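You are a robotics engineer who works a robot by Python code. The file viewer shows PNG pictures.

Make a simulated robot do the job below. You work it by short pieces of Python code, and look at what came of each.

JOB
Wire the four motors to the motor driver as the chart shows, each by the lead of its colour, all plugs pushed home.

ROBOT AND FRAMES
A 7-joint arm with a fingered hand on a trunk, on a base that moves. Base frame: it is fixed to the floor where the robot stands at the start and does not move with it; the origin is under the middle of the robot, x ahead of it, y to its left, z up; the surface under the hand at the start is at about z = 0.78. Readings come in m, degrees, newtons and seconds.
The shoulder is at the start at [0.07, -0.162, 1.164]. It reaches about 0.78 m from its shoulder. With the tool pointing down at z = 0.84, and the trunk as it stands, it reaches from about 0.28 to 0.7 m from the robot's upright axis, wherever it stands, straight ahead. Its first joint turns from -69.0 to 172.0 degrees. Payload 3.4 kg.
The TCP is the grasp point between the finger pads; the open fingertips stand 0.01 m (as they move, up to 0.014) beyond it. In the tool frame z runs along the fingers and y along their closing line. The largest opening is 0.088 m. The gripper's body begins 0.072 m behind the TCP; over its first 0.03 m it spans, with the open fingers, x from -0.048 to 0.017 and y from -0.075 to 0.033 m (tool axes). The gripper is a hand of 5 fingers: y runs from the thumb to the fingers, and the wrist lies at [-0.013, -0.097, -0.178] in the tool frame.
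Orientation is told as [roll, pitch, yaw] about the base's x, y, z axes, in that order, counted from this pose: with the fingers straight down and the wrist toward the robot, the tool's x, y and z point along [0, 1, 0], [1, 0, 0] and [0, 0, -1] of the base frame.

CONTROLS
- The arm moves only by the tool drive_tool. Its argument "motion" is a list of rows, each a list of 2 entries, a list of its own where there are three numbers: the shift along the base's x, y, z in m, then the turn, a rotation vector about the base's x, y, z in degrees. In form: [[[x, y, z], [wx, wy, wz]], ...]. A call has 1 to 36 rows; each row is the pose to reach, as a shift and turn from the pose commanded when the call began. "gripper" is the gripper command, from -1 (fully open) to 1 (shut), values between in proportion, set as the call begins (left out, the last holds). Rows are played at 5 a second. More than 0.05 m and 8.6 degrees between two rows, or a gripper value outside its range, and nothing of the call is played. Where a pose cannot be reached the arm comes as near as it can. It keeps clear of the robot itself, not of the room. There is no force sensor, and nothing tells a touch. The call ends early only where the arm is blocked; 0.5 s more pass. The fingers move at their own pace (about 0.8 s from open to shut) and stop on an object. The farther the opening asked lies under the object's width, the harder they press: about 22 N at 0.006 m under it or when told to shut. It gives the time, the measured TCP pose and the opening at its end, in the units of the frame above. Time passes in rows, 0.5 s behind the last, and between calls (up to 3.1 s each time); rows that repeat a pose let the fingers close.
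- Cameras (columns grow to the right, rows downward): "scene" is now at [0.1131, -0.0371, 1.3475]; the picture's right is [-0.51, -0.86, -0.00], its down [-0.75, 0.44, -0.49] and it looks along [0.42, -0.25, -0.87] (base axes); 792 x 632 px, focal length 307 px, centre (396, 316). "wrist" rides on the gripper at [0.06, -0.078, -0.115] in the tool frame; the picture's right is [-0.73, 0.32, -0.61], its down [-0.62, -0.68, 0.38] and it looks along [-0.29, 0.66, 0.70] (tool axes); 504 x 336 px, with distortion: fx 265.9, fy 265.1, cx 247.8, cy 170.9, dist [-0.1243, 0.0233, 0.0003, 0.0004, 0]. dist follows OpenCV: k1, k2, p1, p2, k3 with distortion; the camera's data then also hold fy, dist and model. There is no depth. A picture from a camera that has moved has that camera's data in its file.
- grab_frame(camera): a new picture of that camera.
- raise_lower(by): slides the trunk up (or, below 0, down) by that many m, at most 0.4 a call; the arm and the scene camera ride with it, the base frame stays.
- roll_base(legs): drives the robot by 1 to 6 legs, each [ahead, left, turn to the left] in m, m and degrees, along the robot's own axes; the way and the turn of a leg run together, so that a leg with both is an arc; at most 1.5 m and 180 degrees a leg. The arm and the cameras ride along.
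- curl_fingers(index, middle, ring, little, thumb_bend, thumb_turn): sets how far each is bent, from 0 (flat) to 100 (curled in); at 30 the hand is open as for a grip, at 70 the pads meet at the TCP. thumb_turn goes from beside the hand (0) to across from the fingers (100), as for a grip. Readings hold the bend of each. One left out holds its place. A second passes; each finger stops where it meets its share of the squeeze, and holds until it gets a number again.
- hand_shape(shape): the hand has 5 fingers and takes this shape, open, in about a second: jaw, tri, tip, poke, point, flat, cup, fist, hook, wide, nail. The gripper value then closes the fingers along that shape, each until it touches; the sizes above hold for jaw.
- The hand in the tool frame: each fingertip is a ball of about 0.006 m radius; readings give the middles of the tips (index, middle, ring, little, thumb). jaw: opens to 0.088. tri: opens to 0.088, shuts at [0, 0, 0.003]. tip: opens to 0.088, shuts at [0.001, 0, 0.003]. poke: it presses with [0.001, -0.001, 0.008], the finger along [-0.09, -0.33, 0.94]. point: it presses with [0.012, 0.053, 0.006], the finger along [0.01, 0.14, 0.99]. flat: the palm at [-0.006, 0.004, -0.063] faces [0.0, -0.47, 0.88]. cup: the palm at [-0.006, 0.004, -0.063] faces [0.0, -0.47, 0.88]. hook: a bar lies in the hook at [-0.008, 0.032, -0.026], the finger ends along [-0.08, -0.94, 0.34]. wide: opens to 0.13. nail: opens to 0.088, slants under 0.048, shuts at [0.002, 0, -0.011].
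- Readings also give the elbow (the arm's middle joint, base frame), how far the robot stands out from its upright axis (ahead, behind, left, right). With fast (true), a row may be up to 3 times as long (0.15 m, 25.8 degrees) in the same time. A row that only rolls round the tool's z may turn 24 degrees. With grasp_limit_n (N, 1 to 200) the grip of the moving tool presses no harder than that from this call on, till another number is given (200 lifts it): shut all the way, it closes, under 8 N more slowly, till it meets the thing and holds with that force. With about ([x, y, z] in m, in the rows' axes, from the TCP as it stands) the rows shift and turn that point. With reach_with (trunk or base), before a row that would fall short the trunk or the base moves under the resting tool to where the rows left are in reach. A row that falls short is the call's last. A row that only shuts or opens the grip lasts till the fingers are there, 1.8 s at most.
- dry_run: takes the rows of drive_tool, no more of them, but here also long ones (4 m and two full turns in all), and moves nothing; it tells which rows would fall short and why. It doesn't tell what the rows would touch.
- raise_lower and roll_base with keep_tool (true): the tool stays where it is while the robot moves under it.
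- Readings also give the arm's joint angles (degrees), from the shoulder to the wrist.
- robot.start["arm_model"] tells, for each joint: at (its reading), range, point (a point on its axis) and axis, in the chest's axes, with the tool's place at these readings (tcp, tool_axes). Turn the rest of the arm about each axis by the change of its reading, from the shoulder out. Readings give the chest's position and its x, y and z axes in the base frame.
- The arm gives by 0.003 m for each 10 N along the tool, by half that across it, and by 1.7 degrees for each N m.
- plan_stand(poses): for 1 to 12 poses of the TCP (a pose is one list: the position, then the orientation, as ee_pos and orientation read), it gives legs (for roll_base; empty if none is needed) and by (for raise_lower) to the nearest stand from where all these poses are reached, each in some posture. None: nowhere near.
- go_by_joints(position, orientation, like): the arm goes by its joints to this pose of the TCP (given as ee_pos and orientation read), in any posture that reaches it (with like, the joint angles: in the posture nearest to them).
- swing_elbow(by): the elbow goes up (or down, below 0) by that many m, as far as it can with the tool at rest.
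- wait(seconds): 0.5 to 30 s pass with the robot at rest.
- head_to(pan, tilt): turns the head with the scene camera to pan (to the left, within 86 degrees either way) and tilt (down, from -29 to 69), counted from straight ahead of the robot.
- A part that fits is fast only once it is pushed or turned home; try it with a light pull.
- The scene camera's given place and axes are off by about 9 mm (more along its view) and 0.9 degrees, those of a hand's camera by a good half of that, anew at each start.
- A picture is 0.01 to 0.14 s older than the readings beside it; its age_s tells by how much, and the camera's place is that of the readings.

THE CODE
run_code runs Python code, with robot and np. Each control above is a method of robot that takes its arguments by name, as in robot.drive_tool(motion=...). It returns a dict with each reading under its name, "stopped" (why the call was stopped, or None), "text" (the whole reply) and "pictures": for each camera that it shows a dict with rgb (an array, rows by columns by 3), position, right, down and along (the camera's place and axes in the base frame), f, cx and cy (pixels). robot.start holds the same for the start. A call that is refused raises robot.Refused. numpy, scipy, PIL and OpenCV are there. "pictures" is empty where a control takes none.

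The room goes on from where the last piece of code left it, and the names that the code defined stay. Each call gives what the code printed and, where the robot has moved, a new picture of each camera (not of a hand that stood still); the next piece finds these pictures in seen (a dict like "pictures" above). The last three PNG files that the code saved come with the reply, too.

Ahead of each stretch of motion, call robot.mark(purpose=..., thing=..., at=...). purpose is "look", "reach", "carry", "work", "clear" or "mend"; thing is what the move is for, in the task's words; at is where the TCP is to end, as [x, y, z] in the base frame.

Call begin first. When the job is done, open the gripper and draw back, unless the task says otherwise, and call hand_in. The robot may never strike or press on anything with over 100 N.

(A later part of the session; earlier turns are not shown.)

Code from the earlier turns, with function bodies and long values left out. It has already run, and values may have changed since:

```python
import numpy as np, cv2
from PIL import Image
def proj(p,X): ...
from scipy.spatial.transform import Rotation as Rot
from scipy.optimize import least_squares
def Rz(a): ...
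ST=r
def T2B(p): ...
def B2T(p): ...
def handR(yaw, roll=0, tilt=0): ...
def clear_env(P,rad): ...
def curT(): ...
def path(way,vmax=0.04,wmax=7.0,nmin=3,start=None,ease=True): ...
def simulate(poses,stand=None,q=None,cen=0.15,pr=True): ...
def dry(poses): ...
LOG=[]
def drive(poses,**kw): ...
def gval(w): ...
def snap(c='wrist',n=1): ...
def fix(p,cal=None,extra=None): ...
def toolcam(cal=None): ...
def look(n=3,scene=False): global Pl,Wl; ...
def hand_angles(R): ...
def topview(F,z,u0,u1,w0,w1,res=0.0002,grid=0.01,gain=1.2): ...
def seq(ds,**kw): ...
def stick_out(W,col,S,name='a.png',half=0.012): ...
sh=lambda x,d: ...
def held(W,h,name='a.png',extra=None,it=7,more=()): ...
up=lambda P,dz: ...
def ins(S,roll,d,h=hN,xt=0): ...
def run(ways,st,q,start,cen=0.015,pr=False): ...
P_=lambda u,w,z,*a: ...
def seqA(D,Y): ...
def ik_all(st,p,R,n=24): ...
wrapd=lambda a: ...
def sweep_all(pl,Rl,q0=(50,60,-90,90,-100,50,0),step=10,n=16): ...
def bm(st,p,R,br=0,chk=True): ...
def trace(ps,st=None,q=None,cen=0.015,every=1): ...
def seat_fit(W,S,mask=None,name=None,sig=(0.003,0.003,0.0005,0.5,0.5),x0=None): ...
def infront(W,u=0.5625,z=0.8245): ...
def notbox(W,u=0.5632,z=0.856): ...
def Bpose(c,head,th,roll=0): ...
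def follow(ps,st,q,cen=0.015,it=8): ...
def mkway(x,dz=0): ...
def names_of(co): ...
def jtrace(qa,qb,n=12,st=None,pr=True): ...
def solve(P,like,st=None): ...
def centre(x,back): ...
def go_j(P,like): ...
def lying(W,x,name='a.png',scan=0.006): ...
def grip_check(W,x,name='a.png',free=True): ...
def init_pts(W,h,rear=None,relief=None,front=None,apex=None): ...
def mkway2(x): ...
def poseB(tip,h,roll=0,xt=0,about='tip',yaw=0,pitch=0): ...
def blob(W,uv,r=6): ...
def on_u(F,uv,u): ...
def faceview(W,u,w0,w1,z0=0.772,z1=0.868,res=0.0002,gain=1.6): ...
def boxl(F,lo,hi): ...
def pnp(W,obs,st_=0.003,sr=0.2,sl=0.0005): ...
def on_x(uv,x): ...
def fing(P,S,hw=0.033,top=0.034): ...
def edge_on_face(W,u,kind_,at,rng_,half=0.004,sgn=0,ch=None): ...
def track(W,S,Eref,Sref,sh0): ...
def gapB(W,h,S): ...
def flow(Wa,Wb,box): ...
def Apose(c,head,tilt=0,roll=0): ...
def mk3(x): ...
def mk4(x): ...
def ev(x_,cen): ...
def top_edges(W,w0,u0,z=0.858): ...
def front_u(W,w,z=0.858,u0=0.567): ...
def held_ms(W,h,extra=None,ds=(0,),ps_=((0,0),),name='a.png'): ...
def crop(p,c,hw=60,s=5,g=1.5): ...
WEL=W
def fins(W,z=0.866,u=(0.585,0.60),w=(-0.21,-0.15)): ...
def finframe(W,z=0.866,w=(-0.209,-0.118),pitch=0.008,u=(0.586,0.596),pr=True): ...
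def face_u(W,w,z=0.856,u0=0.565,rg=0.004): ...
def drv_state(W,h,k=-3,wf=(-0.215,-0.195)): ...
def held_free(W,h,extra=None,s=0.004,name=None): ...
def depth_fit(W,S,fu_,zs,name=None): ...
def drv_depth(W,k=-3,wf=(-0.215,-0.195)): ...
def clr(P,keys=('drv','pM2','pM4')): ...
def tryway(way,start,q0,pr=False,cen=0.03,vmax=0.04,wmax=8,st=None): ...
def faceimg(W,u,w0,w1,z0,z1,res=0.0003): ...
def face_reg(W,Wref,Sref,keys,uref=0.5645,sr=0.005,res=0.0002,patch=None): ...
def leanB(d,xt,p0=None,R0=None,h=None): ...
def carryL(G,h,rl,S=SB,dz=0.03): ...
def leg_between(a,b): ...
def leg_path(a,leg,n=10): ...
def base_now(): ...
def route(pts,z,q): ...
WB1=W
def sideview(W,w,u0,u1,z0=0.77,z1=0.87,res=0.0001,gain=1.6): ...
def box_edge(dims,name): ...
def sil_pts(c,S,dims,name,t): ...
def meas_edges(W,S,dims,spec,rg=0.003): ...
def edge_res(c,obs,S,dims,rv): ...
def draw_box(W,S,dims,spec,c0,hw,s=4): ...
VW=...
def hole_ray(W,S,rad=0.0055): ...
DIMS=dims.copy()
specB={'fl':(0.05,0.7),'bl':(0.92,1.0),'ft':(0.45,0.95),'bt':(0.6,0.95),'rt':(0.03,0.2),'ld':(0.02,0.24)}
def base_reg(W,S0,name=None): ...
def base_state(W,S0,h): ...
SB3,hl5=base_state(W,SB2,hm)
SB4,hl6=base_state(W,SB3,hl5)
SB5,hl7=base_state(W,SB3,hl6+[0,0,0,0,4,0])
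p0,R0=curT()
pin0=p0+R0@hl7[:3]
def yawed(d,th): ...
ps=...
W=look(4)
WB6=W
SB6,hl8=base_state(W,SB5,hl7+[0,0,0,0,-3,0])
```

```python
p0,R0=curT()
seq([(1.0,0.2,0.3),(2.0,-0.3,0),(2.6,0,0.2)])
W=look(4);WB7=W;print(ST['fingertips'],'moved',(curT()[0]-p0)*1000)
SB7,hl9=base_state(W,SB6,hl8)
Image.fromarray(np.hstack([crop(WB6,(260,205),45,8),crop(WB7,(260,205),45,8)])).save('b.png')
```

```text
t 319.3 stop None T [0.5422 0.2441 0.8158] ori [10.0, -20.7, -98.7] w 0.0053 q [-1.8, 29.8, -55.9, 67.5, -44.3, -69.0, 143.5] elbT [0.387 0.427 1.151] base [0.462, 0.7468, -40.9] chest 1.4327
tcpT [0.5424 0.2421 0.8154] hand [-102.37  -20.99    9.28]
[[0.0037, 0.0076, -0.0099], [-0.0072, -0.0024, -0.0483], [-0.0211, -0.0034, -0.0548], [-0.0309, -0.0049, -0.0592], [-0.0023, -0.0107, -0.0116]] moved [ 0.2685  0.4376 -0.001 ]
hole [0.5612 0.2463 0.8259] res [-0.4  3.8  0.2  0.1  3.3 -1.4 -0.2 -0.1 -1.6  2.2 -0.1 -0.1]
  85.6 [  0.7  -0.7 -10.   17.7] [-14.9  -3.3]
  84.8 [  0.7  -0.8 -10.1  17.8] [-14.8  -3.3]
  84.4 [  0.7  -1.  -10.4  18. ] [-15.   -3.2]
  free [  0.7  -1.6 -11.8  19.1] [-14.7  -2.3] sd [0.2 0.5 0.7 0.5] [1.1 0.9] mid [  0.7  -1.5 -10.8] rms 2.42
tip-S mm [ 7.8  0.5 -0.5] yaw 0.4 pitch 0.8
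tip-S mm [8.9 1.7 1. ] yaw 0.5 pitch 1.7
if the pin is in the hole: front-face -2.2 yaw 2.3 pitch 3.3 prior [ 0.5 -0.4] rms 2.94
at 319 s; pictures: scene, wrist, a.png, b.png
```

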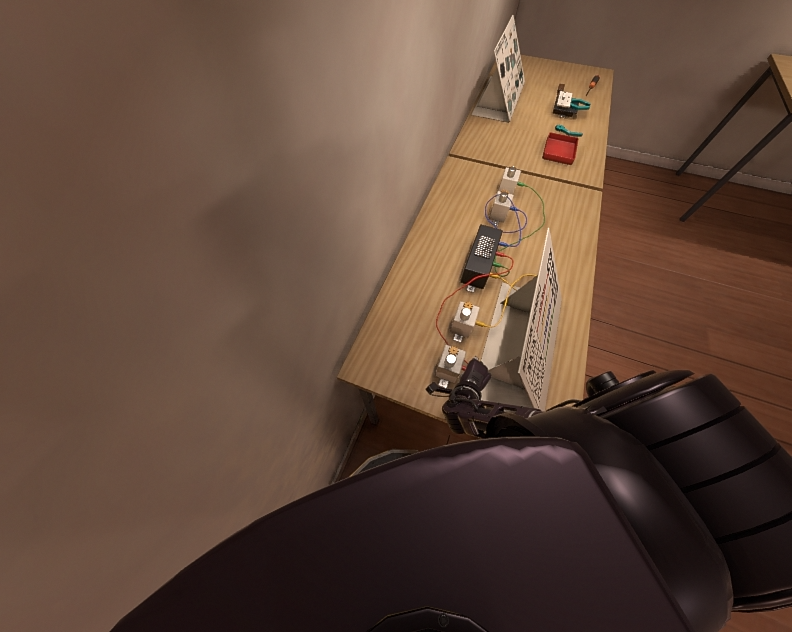

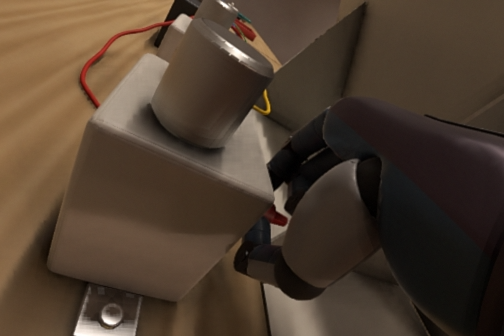

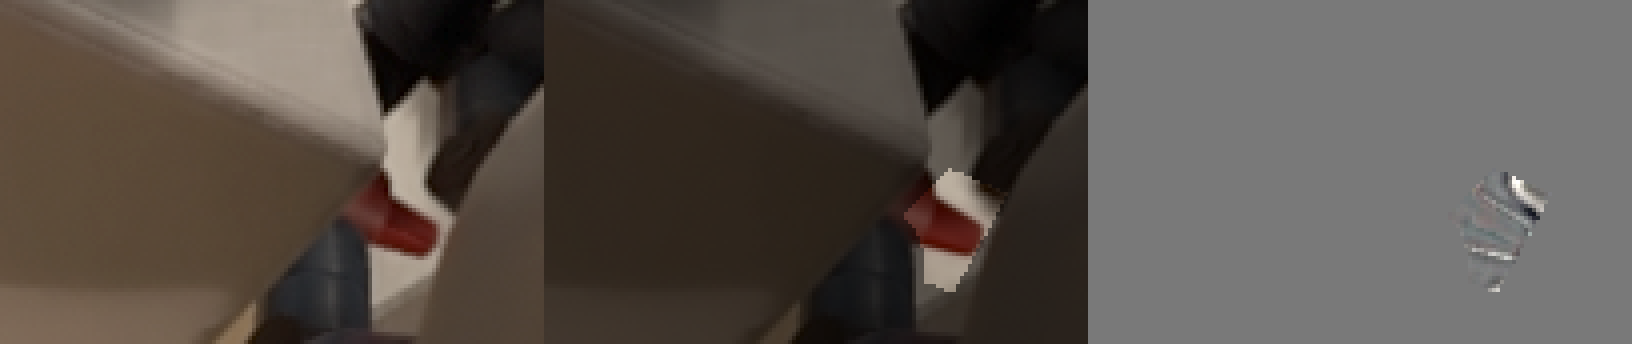

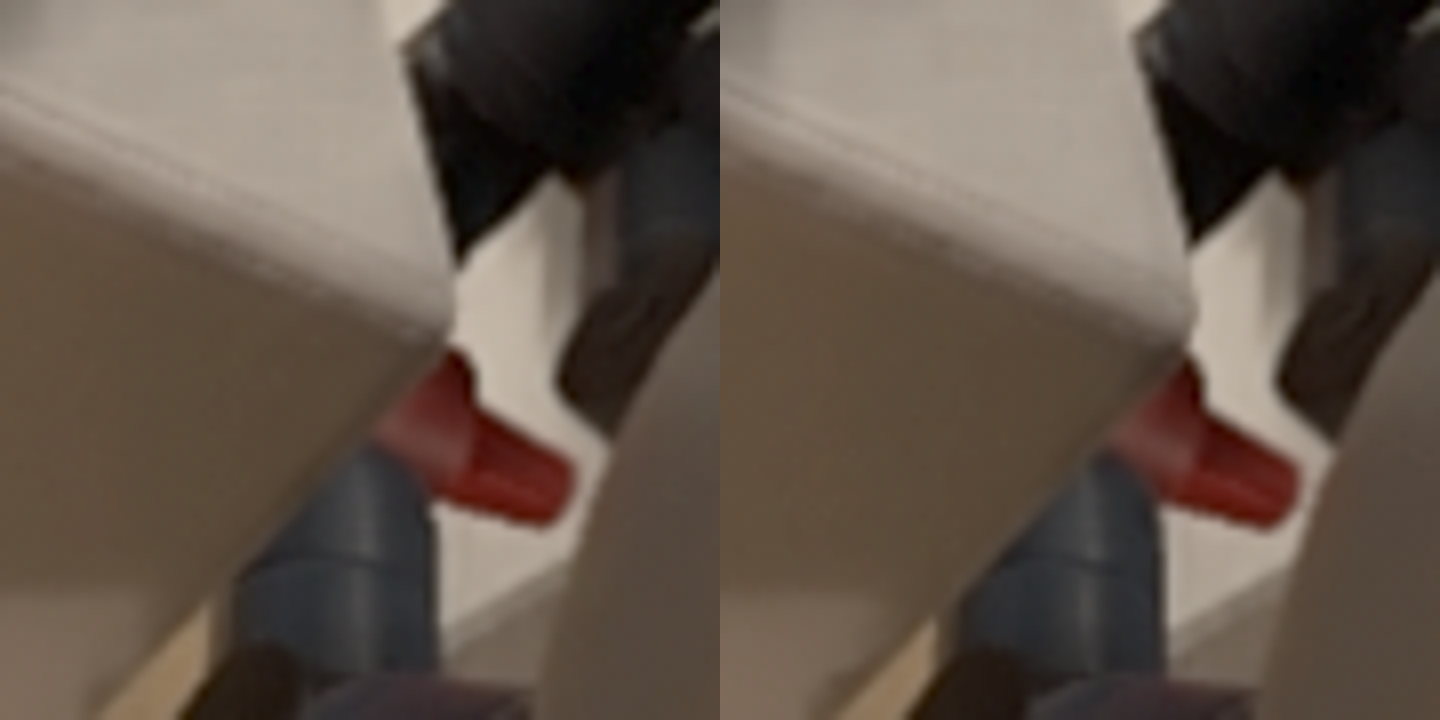

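```python
p,R=curT();zb=-R[:,2];p_=p+[0.0075,0,0]*np.array(0)
e=(np.array([0.536,0.285,0.885]),handR(-76,-18,8));print('cam',e[0]+e[1]@toolcam()['position'])
od=np.array([0.008,0,0])
way=[(p-[0.002,0,0]+zb*0.016,R),(p-[0.004,0,0]+zb*0.042,handR(-93,-20,9)),e]
ps=path(way,start=(p-[0.001,0,0],R),vmax=0.02,wmax=6);trace(ps,cen=0.01,every=2)
ps=[(p-[0.004,0,0],R),(p-[0.007,0,0],R),(p-[0.009,0,0],R)]+[(a-od,b) for a,b in ps];t=dry(ps)
if 'every row' in t:
    robot.mark(purpose="clear",thing="red lead's plug in the BASE motor",at=list(map(float,T2B(e[0]))))
    drive(ps,gripper=gval(0.024))
    W=look(5,True);WB8=W;print(B2T(fix(W)['position']))
    Image.fromarray(W['rgb']).resize((1512,1008),Image.LANCZOS).save('b.png')
    Image.fromarray(np.vstack([stick_out(W,'r',[0.5612,0.2463,0.825]),stick_out(W,'y',[0.5635,0.099,0.825])])).save('a.png')
```

```text
cam [0.5492 0.3988 0.972 ]
0 [0.54  0.246 0.824] [-3, 31, -54, 71, -44, -70, 142] m11 e0.000 arm ch57 dev96 self61 | hand ch29 dev7 tab40 wall269
2 [0.536 0.254 0.846] [-8, 37, -54, 81, -47, -68, 137] m13 e0.000 arm ch59 dev120 self73 | hand ch32 dev18 tab62 wall288
4 [0.535 0.266 0.865] [-11, 43, -54, 89, -50, -63, 134] m18 e0.000 arm ch57 dev145 self84 | hand ch38 dev27 tab82 wall309
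6 [0.536 0.281 0.882] [-14, 48, -55, 95, -53, -59, 132] m22 e0.000 arm ch61 dev169 self92 | hand ch38 dev34 tab99 wall327
7 [0.536 0.285 0.885] [-14, 49, -55, 96, -53, -58, 131] m23 e0.000 arm ch62 dev174 self93 | hand ch36 dev34 tab103 wall331
dry: every row is in reach
t 322.8 stop None T [0.5376 0.2884 0.8854] ori [8.3, -17.9, -68.9] w 0.0235 q [-11.9, 50.6, -59.5, 97.0, -52.3, -60.6, 133.0] elbT [0.299 0.392 1.217] base [0.462, 0.7468, -40.8] chest 1.4312
tcpT [0.5368 0.2858 0.8842] hand [-73.75 -18.07   7.78]
[0.5503 0.3993 0.9716]
at 323 s; pictures: scene, wrist, b.png, a.png
```

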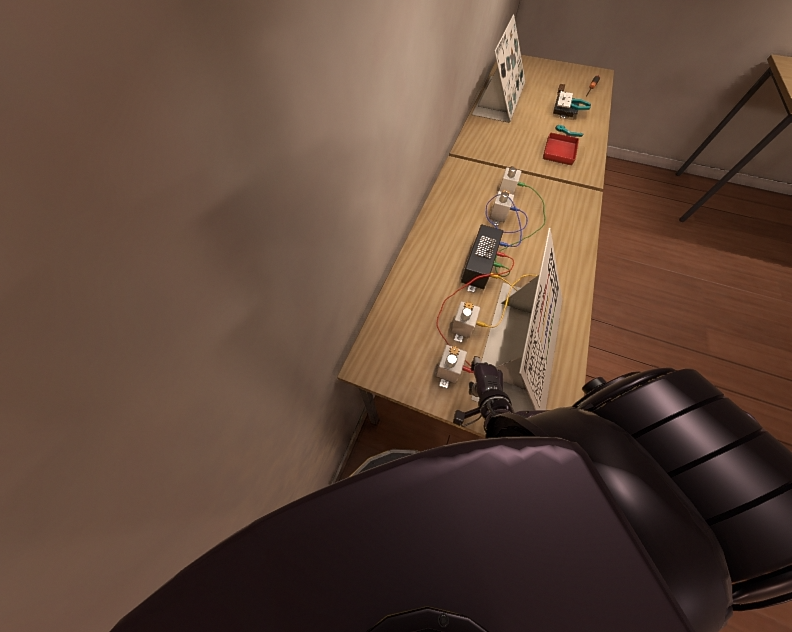

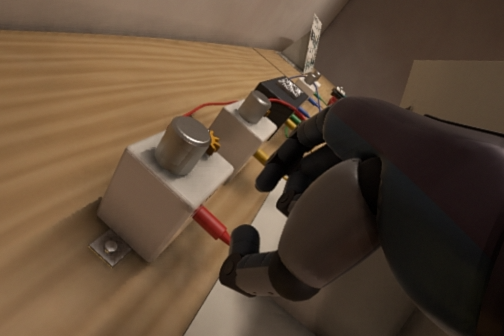

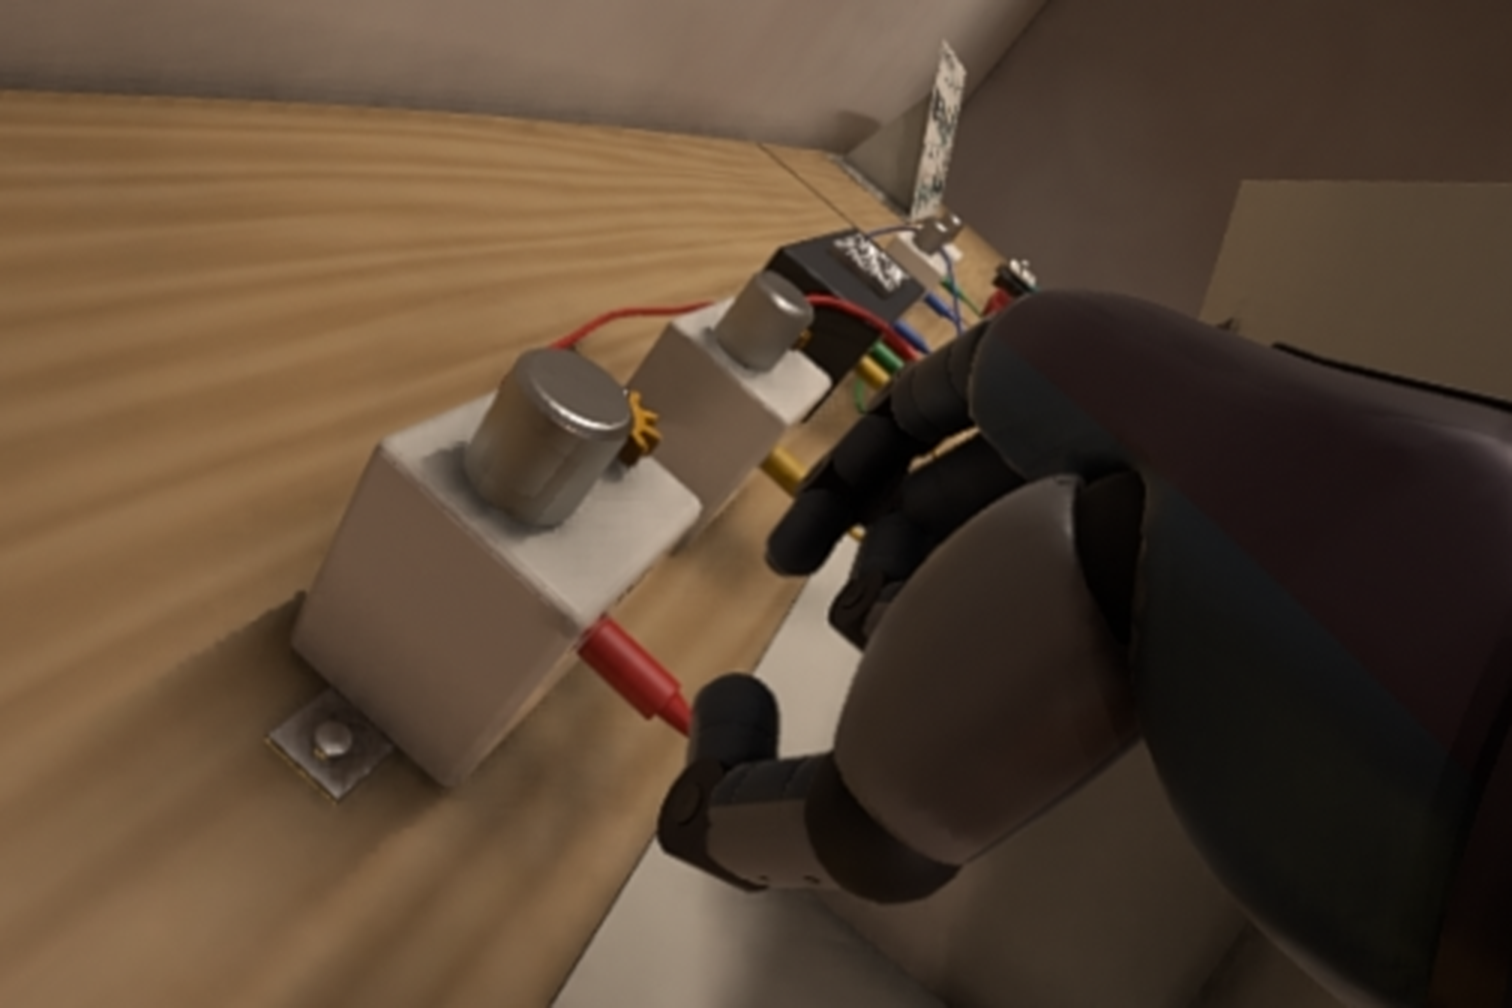

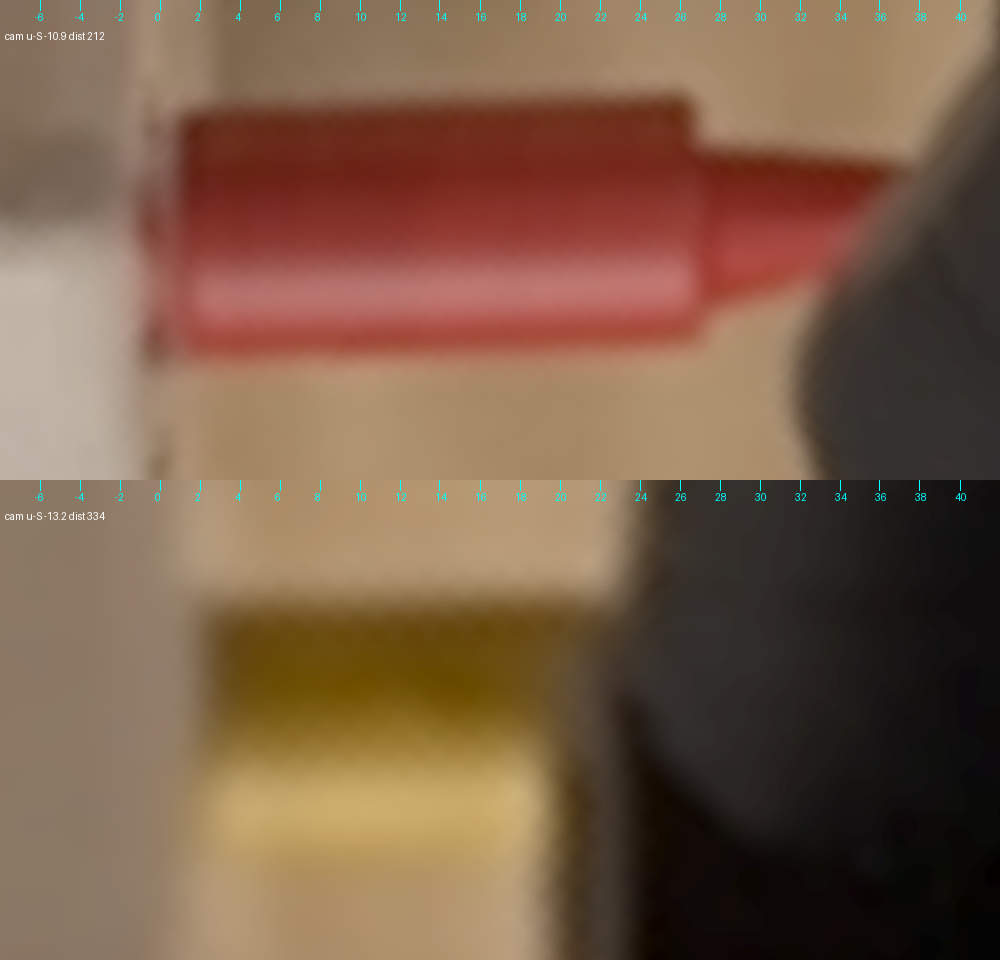

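```python
spec8={'bl':(0.1,0.9),'ld':(0.02,0.22),'rt':(0.03,0.22),'bt':(0.55,0.95),'fd':(0.62,0.98),'fr':(0.55,0.9)}
def box_reg(W,S0,spec):
    S=np.array(S0,float)
    for rep in range(3):
        c,obs=meas_edges(W,S,DIMS,spec,rg=0.003 if rep==0 else 0.0018)
        f=lambda x:np.r_[edge_res(c,obs,x[:3],DIMS,x[3:])/0.35,x[3:]/0.003,(x[:3]-S0)/0.002]
        o=least_squares(f,np.r_[S,0,0,0],loss='soft_l1',x_scale=0.001);S=c+Rot.from_rotvec(o.x[3:]).inv().apply(o.x[:3]-c)
    print('hole',S.round(4),'res',(o.fun[:len(obs)]*0.35).round(1));return S
S8=box_reg(WB8,np.array([0.5612,0.2463,0.825]),spec8)
x=seat_fit(WB8,S8,sig=(0.003,0.0004,0.0004,2,2),name='b.png')
draw_box(WB8,S8,DIMS,spec8,(165,205),75,s=7).save('a.png')
S_=box_reg(WEL,np.array([0.5678,-0.4243,0.8243]),VW['EL'][2]);x=seat_fit(WEL,S_,sig=(0.003,0.0004,0.0004,2,2))
Image.fromarray(stick_out(WB8,'r',S8,half=0.02)).save('c.png')
```

```text
hole [0.5607 0.2452 0.8241] res [-1.3  0.3  0.1  0.   0.1  0.1 -0.  -0.1  0.1  0.2 -1.7 -0.3]
front-S mm [-0.3  0.4 -0.1] yaw -2.8 pitch -0.4 sd [0.2 0.3 0.3] rms 1.65
hole [ 0.5678 -0.4241  0.8239] res [-0.   0.1 -0.2  0.3  0.  -0.1 -0.2  0.1]
front-S mm [-0.1 -0.1 -0.1] yaw 0.6 pitch 0.1 sd [0.1 0.1 0.3] rms 1.69
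at 323 s; pictures: b.png, a.png, c.png
```

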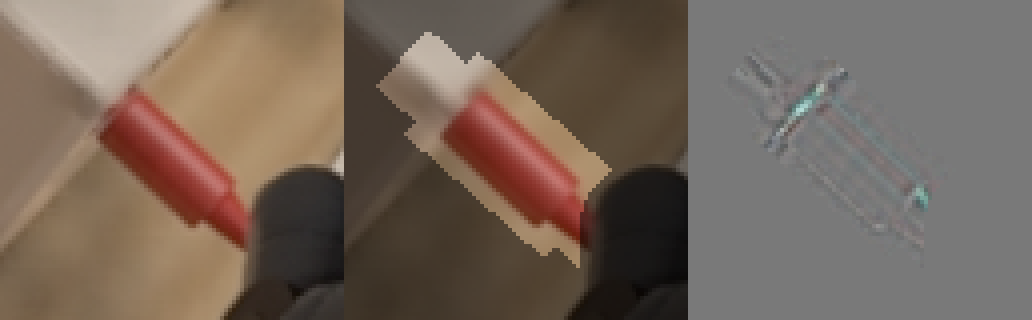

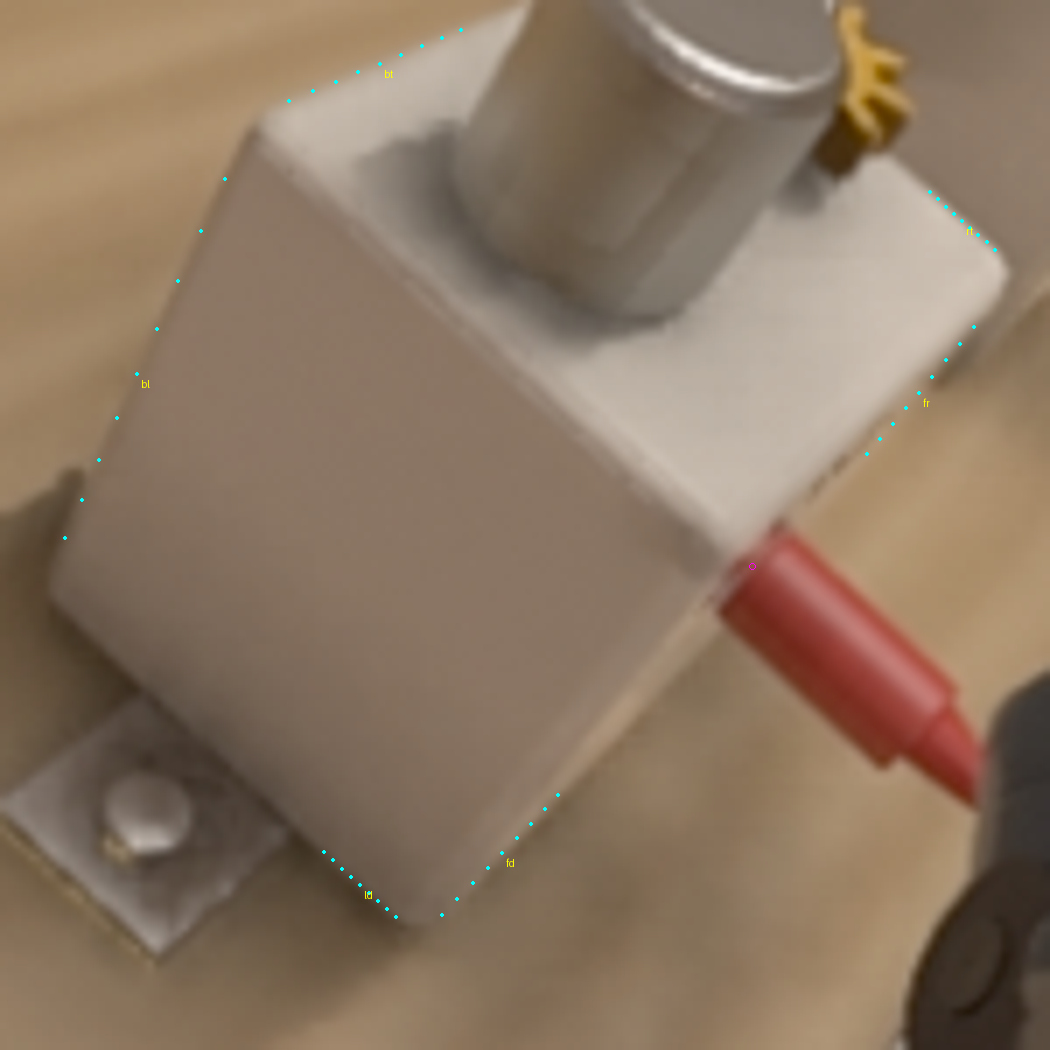

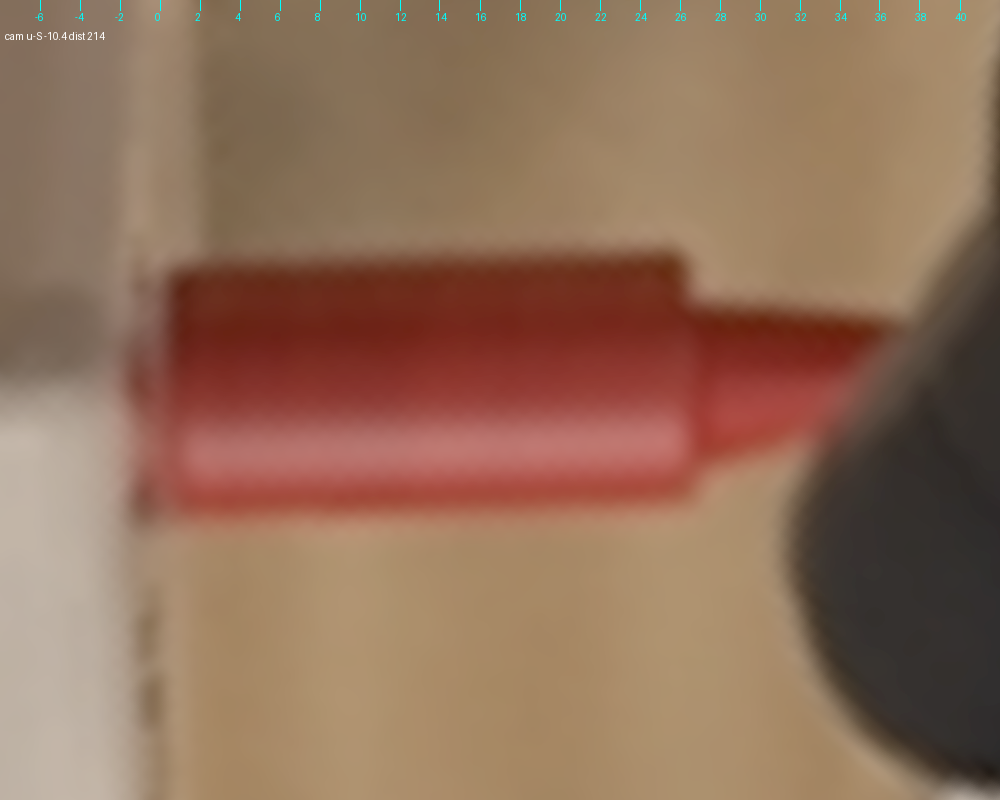

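```python
SC_=np.array([0.567,-0.5745,0.8245]);c_=[]
for i,(c,p) in enumerate(LOG):
    if i<84:continue
    F=fix(p);ok=[]
    for d in (0,0.026,0.036):
        X=T2B(SC_-[d,0,0]);uv=proj(F,X);h_,w_=p['rgb'].shape[:2];dd=(X-F['position']);z=dd@F['along']
        ok.append(bool(z>0.05 and np.linalg.norm(dd)/z<1.9 and 0<uv[0]<w_ and 0<uv[1]<h_))
    if c=='wrist' and ok[1]:print(i,p['st']['time_s'],ok,B2T(F['position']).round(3),proj(F,T2B(SC_-[0.026,0,0])).round())
P=snap('scene',10)
ims=[stick_out(P,'g',S_,half=0.012) for S_ in ([0.5615,-0.5745,0.8245],[0.562,-0.424,0.8245],[0.5605,0.099,0.8245],[0.559,0.2463,0.8245])]
Image.fromarray(np.vstack([im[::2] for im in ims])).save('a.png')
Image.fromarray(crop(P,(500,250),100,6,1.2)).save('b.png')
```

```text
95 203.5 [False, True, True] [ 0.6   -0.431  0.951] [400.   4.]
96 205.3 [False, True, True] [ 0.598 -0.432  0.951] [399.   3.]
97 205.3 [False, True, True] [ 0.598 -0.432  0.951] [399.   3.]
99 212.7 [False, True, True] [ 0.604 -0.432  0.95 ] [405.  10.]
100 217.7 [False, True, True] [ 0.603 -0.432  0.949] [404.   8.]
144 308.5 [True, True, True] [0.624 0.242 1.034] [285.  75.]
146 311.2 [True, True, True] [0.581 0.34  0.895] [239.  25.]
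148 312.7 [True, True, True] [0.591 0.342 0.894] [228.  17.]
149 314.3 [True, True, True] [0.594 0.345 0.896] [238.  26.]
150 315.7 [True, True, True] [0.597 0.342 0.898] [238.  28.]
151 317.0 [True, True, True] [0.598 0.345 0.897] [238.  27.]
152 318.6 [True, True, True] [0.608 0.339 0.899] [224.  15.]
153 319.3 [True, True, True] [0.608 0.339 0.899] [223.  14.]
154 322.8 [True, True, True] [0.55  0.399 0.972] [320.  97.]
at 323 s; pictures: a.png, b.png
```

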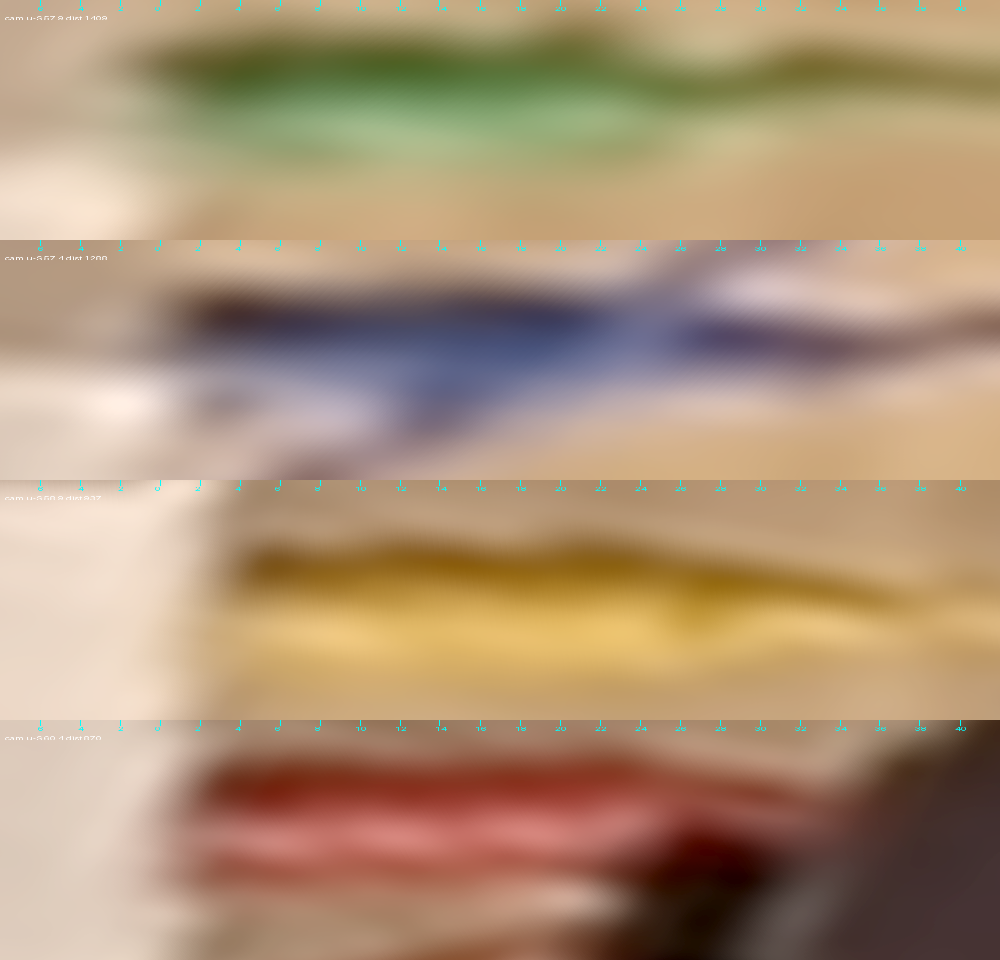

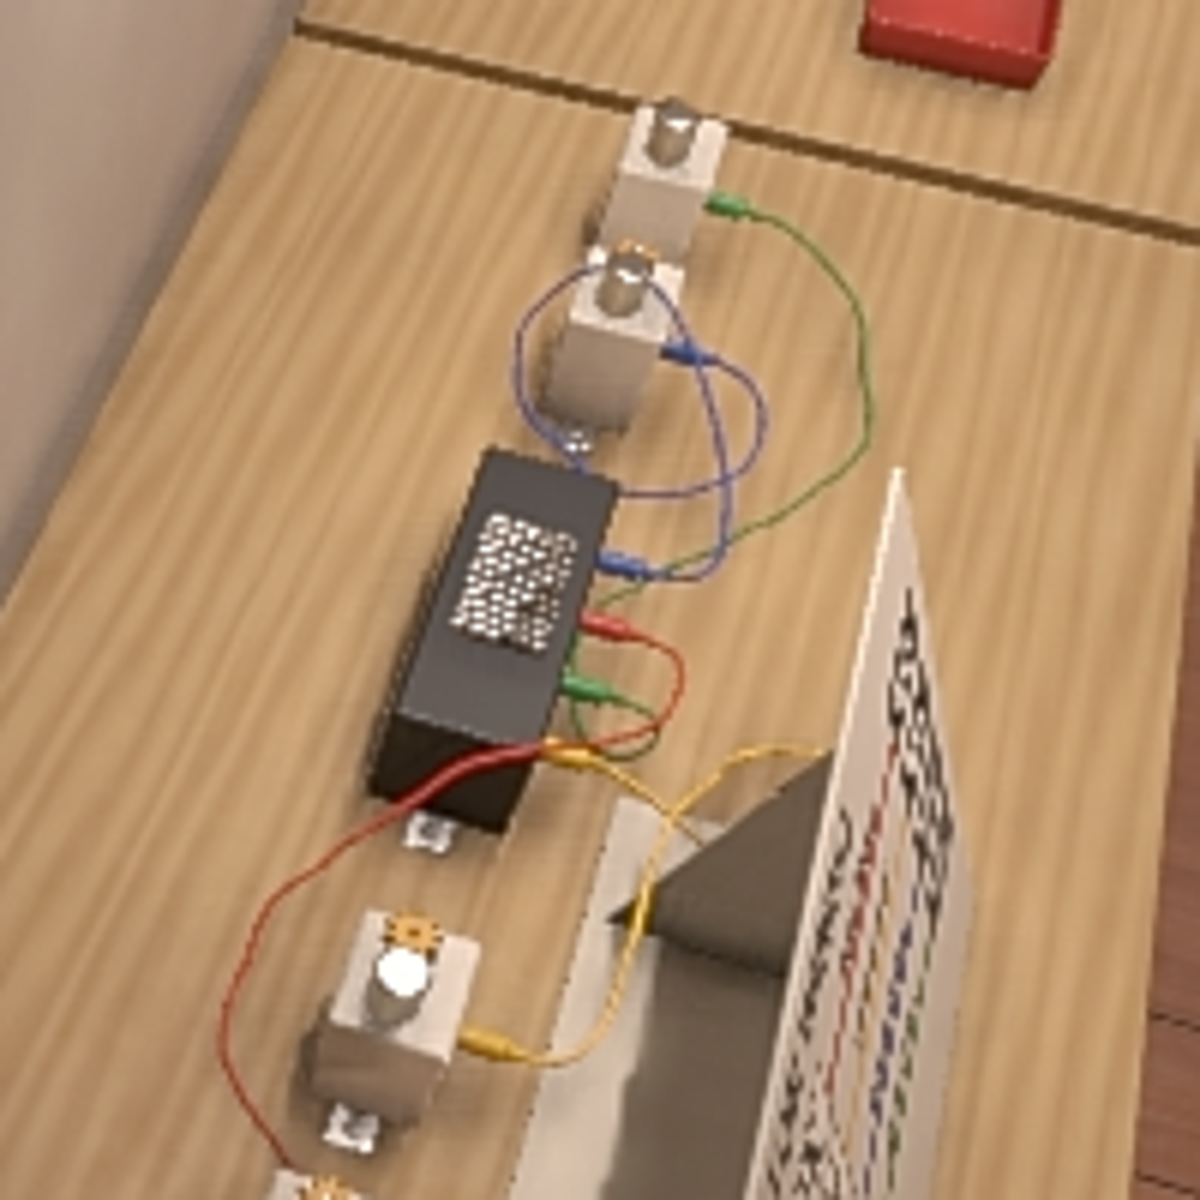

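```python
Wc=LOG[100][1];F=fix(Wc)
specC={'fl':(0.02,0.4),'ld':(0.02,0.22)}
I=Image.fromarray(crop(Wc,(350,0),110,5,1.7)[:400]);I.save('a.png')
for i in (97,99,100):
    Wc=LOG[i][1];F=fix(Wc);c=B2T(F['position'])
    Se=box_reg(Wc,np.array([0.5678,-0.4243,0.8243]),{'lt':(0.03,0.25),'rt':(0.03,0.2),'bt':(0.05,0.5),'ft':(0.75,0.97)})
    Sc=np.array([0.5675,-0.5743+(Se[1]+0.4241),Se[2]])
    cc,obs=meas_edges(Wc,Sc,DIMS,specC,rg=0.004)
    o=least_squares(lambda x:np.r_[edge_res(cc,obs,x,DIMS,np.zeros(3))/0.4,(x[2]-Se[2])/0.0005],Sc,x_scale=0.001);print(i,'CLAW hole',o.x.round(4),(o.fun*0.4).round(1))
    inside=lambda U,V:(V>1)
    x=seat_fit(Wc,o.x,sig=(0.004,0.001,0.0004,0.5,0.5),mask=inside,name='b.png')
for Ws in (LOG[144][1],):
    Ss_=box_reg(Ws,np.array([0.564,0.0975,0.8245]),{'ft':(0.05,0.6),'bt':(0.05,0.95),'rt':(0.7,0.95),'fl':(0.3,0.7),'bl':(0.3,0.9)})
    Image.fromarray(stick_out(Ws,'y',Ss_)).save('c.png')
S_=box_reg(WB1,np.array([0.564,0.0975,0.8245]),{'ft':(0.05,0.9),'fl':(0.75,0.97)});x=seat_fit(WB1,S_,sig=(0.004,0.001,0.0005,0.5,0.5),mask=lambda U,V:U>222)
```

```text
hole [ 0.5669 -0.4244  0.8252] res [ 0.2  0.3  0.3  0.1 -0.  -0.8 -0.4 -0.2]
97 CLAW hole [ 0.5675 -0.5746  0.8252] [-0.   0.   0.3 -0.3  0. ]
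front-S mm [ 0.2 -1.1  0.2] yaw 0.1 pitch -0.2 sd [0.6 0.6 0.4] rms 2.77
hole [ 0.5675 -0.4243  0.826 ] res [ 0.1  0.4  0.3  0.2 -0.  -0.7 -0.5 -0.2]
99 CLAW hole [ 0.5663 -0.5738  0.8261] [ 3.2 -2.9 -0.  -0.   0.1]
front-S mm [ 2.1  1.7 -0.3] yaw -0.2 pitch 0.2 sd [0.3 0.5 0.4] rms 1.11
hole [ 0.5661 -0.4238  0.8254] res [ 0.2  0.4  0.4  0.2 -0.1 -0.8 -0.6 -0.2]
100 CLAW hole [ 0.5666 -0.574   0.8254] [-0.4  0.4  0.2 -0.2  0. ]
front-S mm [-0.   1.9 -0.3] yaw -0.2 pitch 0.2 sd [0.4 0.5 0.4] rms 0.95
hole [0.5634 0.098  0.8263] res [-0.3 -0.2 -0.7 -1.1  0.6 -0.1  0.1  0.3  0.4  0.7]
hole [0.5617 0.0977 0.8243] res [-0.2  0.2  0.1 -0.1]
front-S mm [0.  0.2 0.1] yaw -0.1 pitch 0.3 sd [0.3 0.8 0.3] rms 2.94
at 323 s; pictures: a.png, b.png, c.png
```

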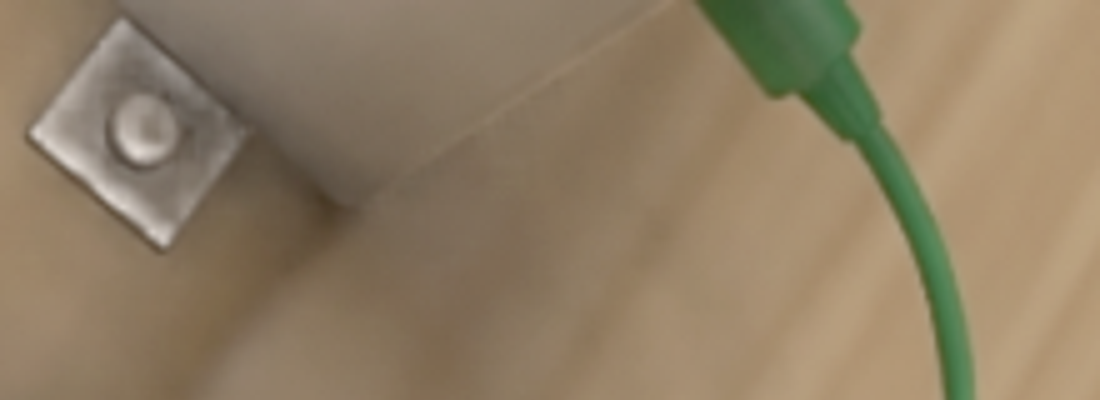

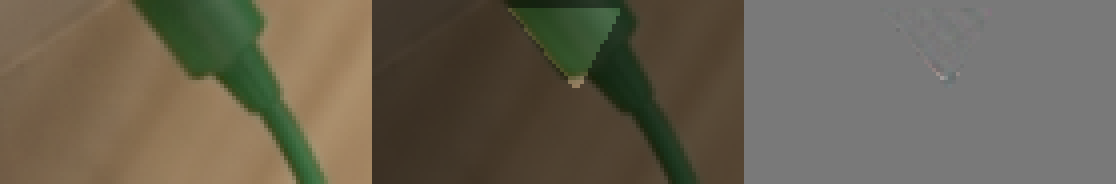

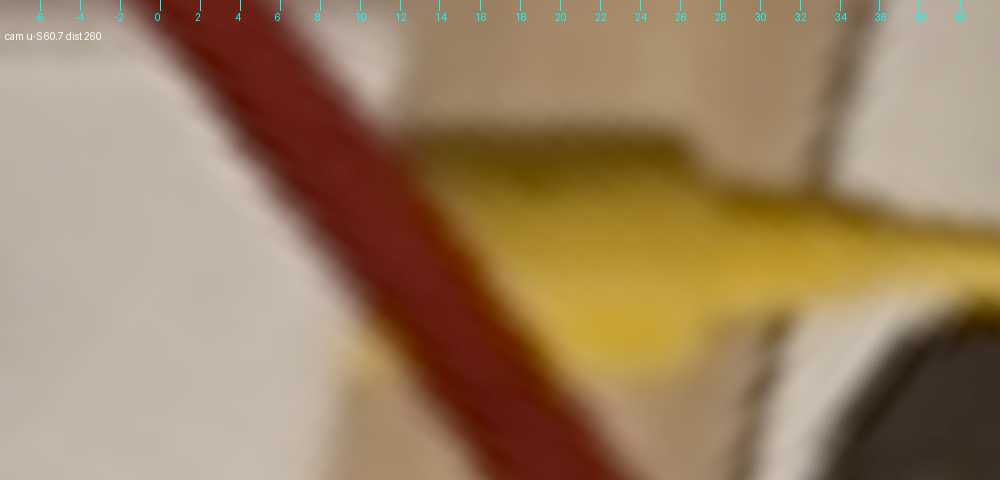

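```python
way=[P_(0.56,0.31,0.935,-62,-14,6),P_(0.63,0.345,0.965,-45,-8,4),P_(0.69,0.36,0.975,-32,-4,2)]
ps=path(way,vmax=0.035,wmax=7);trace(ps,cen=0.02,every=1);t=dry(ps)
tips=np.array([[0.005,0.055,0.0],[0,-0.052,0.0],[0.005,0.06,-0.03]])
print([{k:round(float(v),3) for k,v in clear_env(tips@R_.T+p_,np.full(3,0.01)).items() if k in('chart','dev')} for p_,R_ in ps[:5]])
```

```text
0 [0.539 0.291 0.897] [-13, 53, -59, 101, -52, -60, 130] m21 e0.000 arm ch62 dev183 self99 | hand ch33 dev33 tab115 wall332
1 [0.549 0.301 0.92 ] [-13, 57, -59, 108, -49, -58, 124] m23 e0.000 arm ch63 dev199 self104 | hand ch29 dev40 tab139 wall333
2 [0.562 0.311 0.936] [-13, 59, -59, 114, -46, -56, 117] m25 e0.000 arm ch66 dev211 self107 | hand ch33 dev53 tab157 wall317
3 [0.581 0.324 0.949] [-10, 60, -60, 118, -40, -55, 108] m26 e0.000 arm ch74 dev217 self108 | hand ch47 dev68 tab170 wall294
4 [0.608 0.336 0.959] [-6, 59, -62, 121, -33, -54, 98] m23 e0.000 arm ch85 dev222 self99 | hand ch69 dev83 tab181 wall265
5 [0.634 0.346 0.966] [-1, 57, -64, 123, -26, -54, 88] m21 e0.000 arm ch92 dev224 self86 | hand ch92 dev102 tab190 wall236
6 [0.66  0.354 0.971] [5, 55, -66, 123, -18, -54, 78] m21 e0.000 arm ch97 dev226 self79 | hand ch116 dev117 tab196 wall207
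7 [0.68  0.358 0.974] [9, 53, -68, 123, -12, -55, 72] m21 e0.000 arm ch99 dev228 self79 | hand ch132 dev129 tab199 wall185
8 [0.69  0.36  0.975] [12, 51, -68, 122, -9, -55, 69] m22 e0.000 arm ch99 dev229 self81 | hand ch140 dev135 tab200 wall174
dry: every row is in reach
[{'chart': 0.086, 'dev': 0.02}, {'chart': 0.108, 'dev': 0.029}, {'chart': 0.118, 'dev': 0.043}, {'chart': 0.128, 'dev': 0.054}, {'chart': 0.144, 'dev': 0.073}]
at 323 s; pictures: scene, wrist
```

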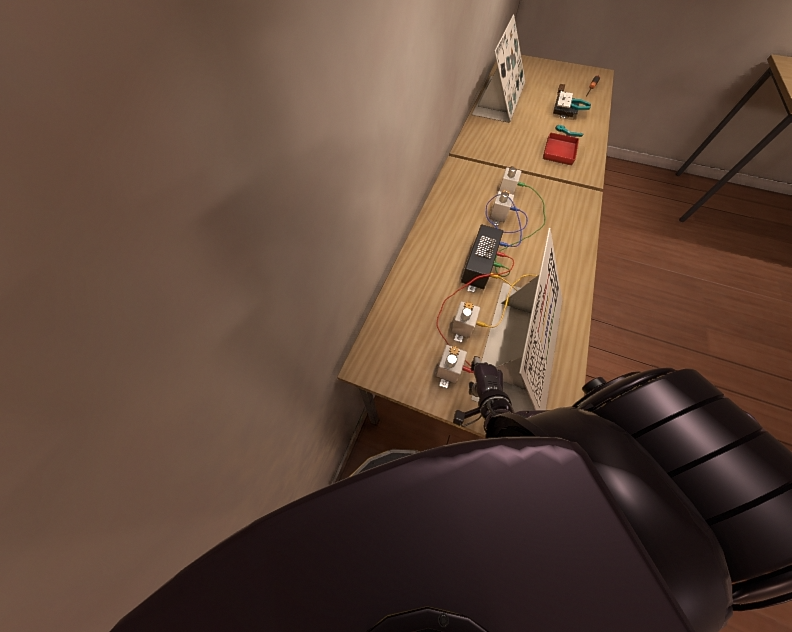

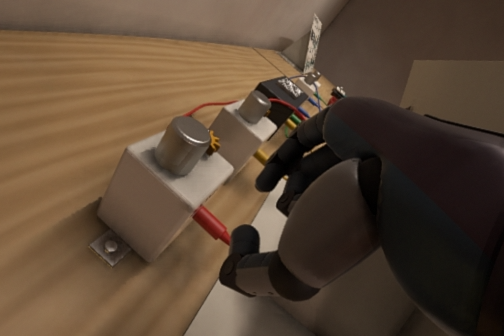

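```python
robot.mark(purpose="clear",thing="the wired motors and driver",at=list(map(float,T2B(way[-1][0]))))
drive(ps,gripper=-1.0)
P=snap('scene',6)
Image.fromarray(crop(P,(490,285),125,5,1.2)).save('a.png')
Image.fromarray(topview(fix(P),0.8245,0.38,0.72,-0.65,0.33,res=0.0006,grid=0.05)).save('b.png')
```

```text
t 325.3 stop None T [0.6925 0.3612 0.9769] ori [2.1, -4.0, -24.6] w 0.0841 q [14.8, 52.0, -71.9, 122.9, -8.9, -55.8, 70.7] elbT [0.356 0.322 1.229] base [0.462, 0.7468, -40.8] chest 1.4315
at 325 s; pictures: scene, wrist, a.png, b.png
```

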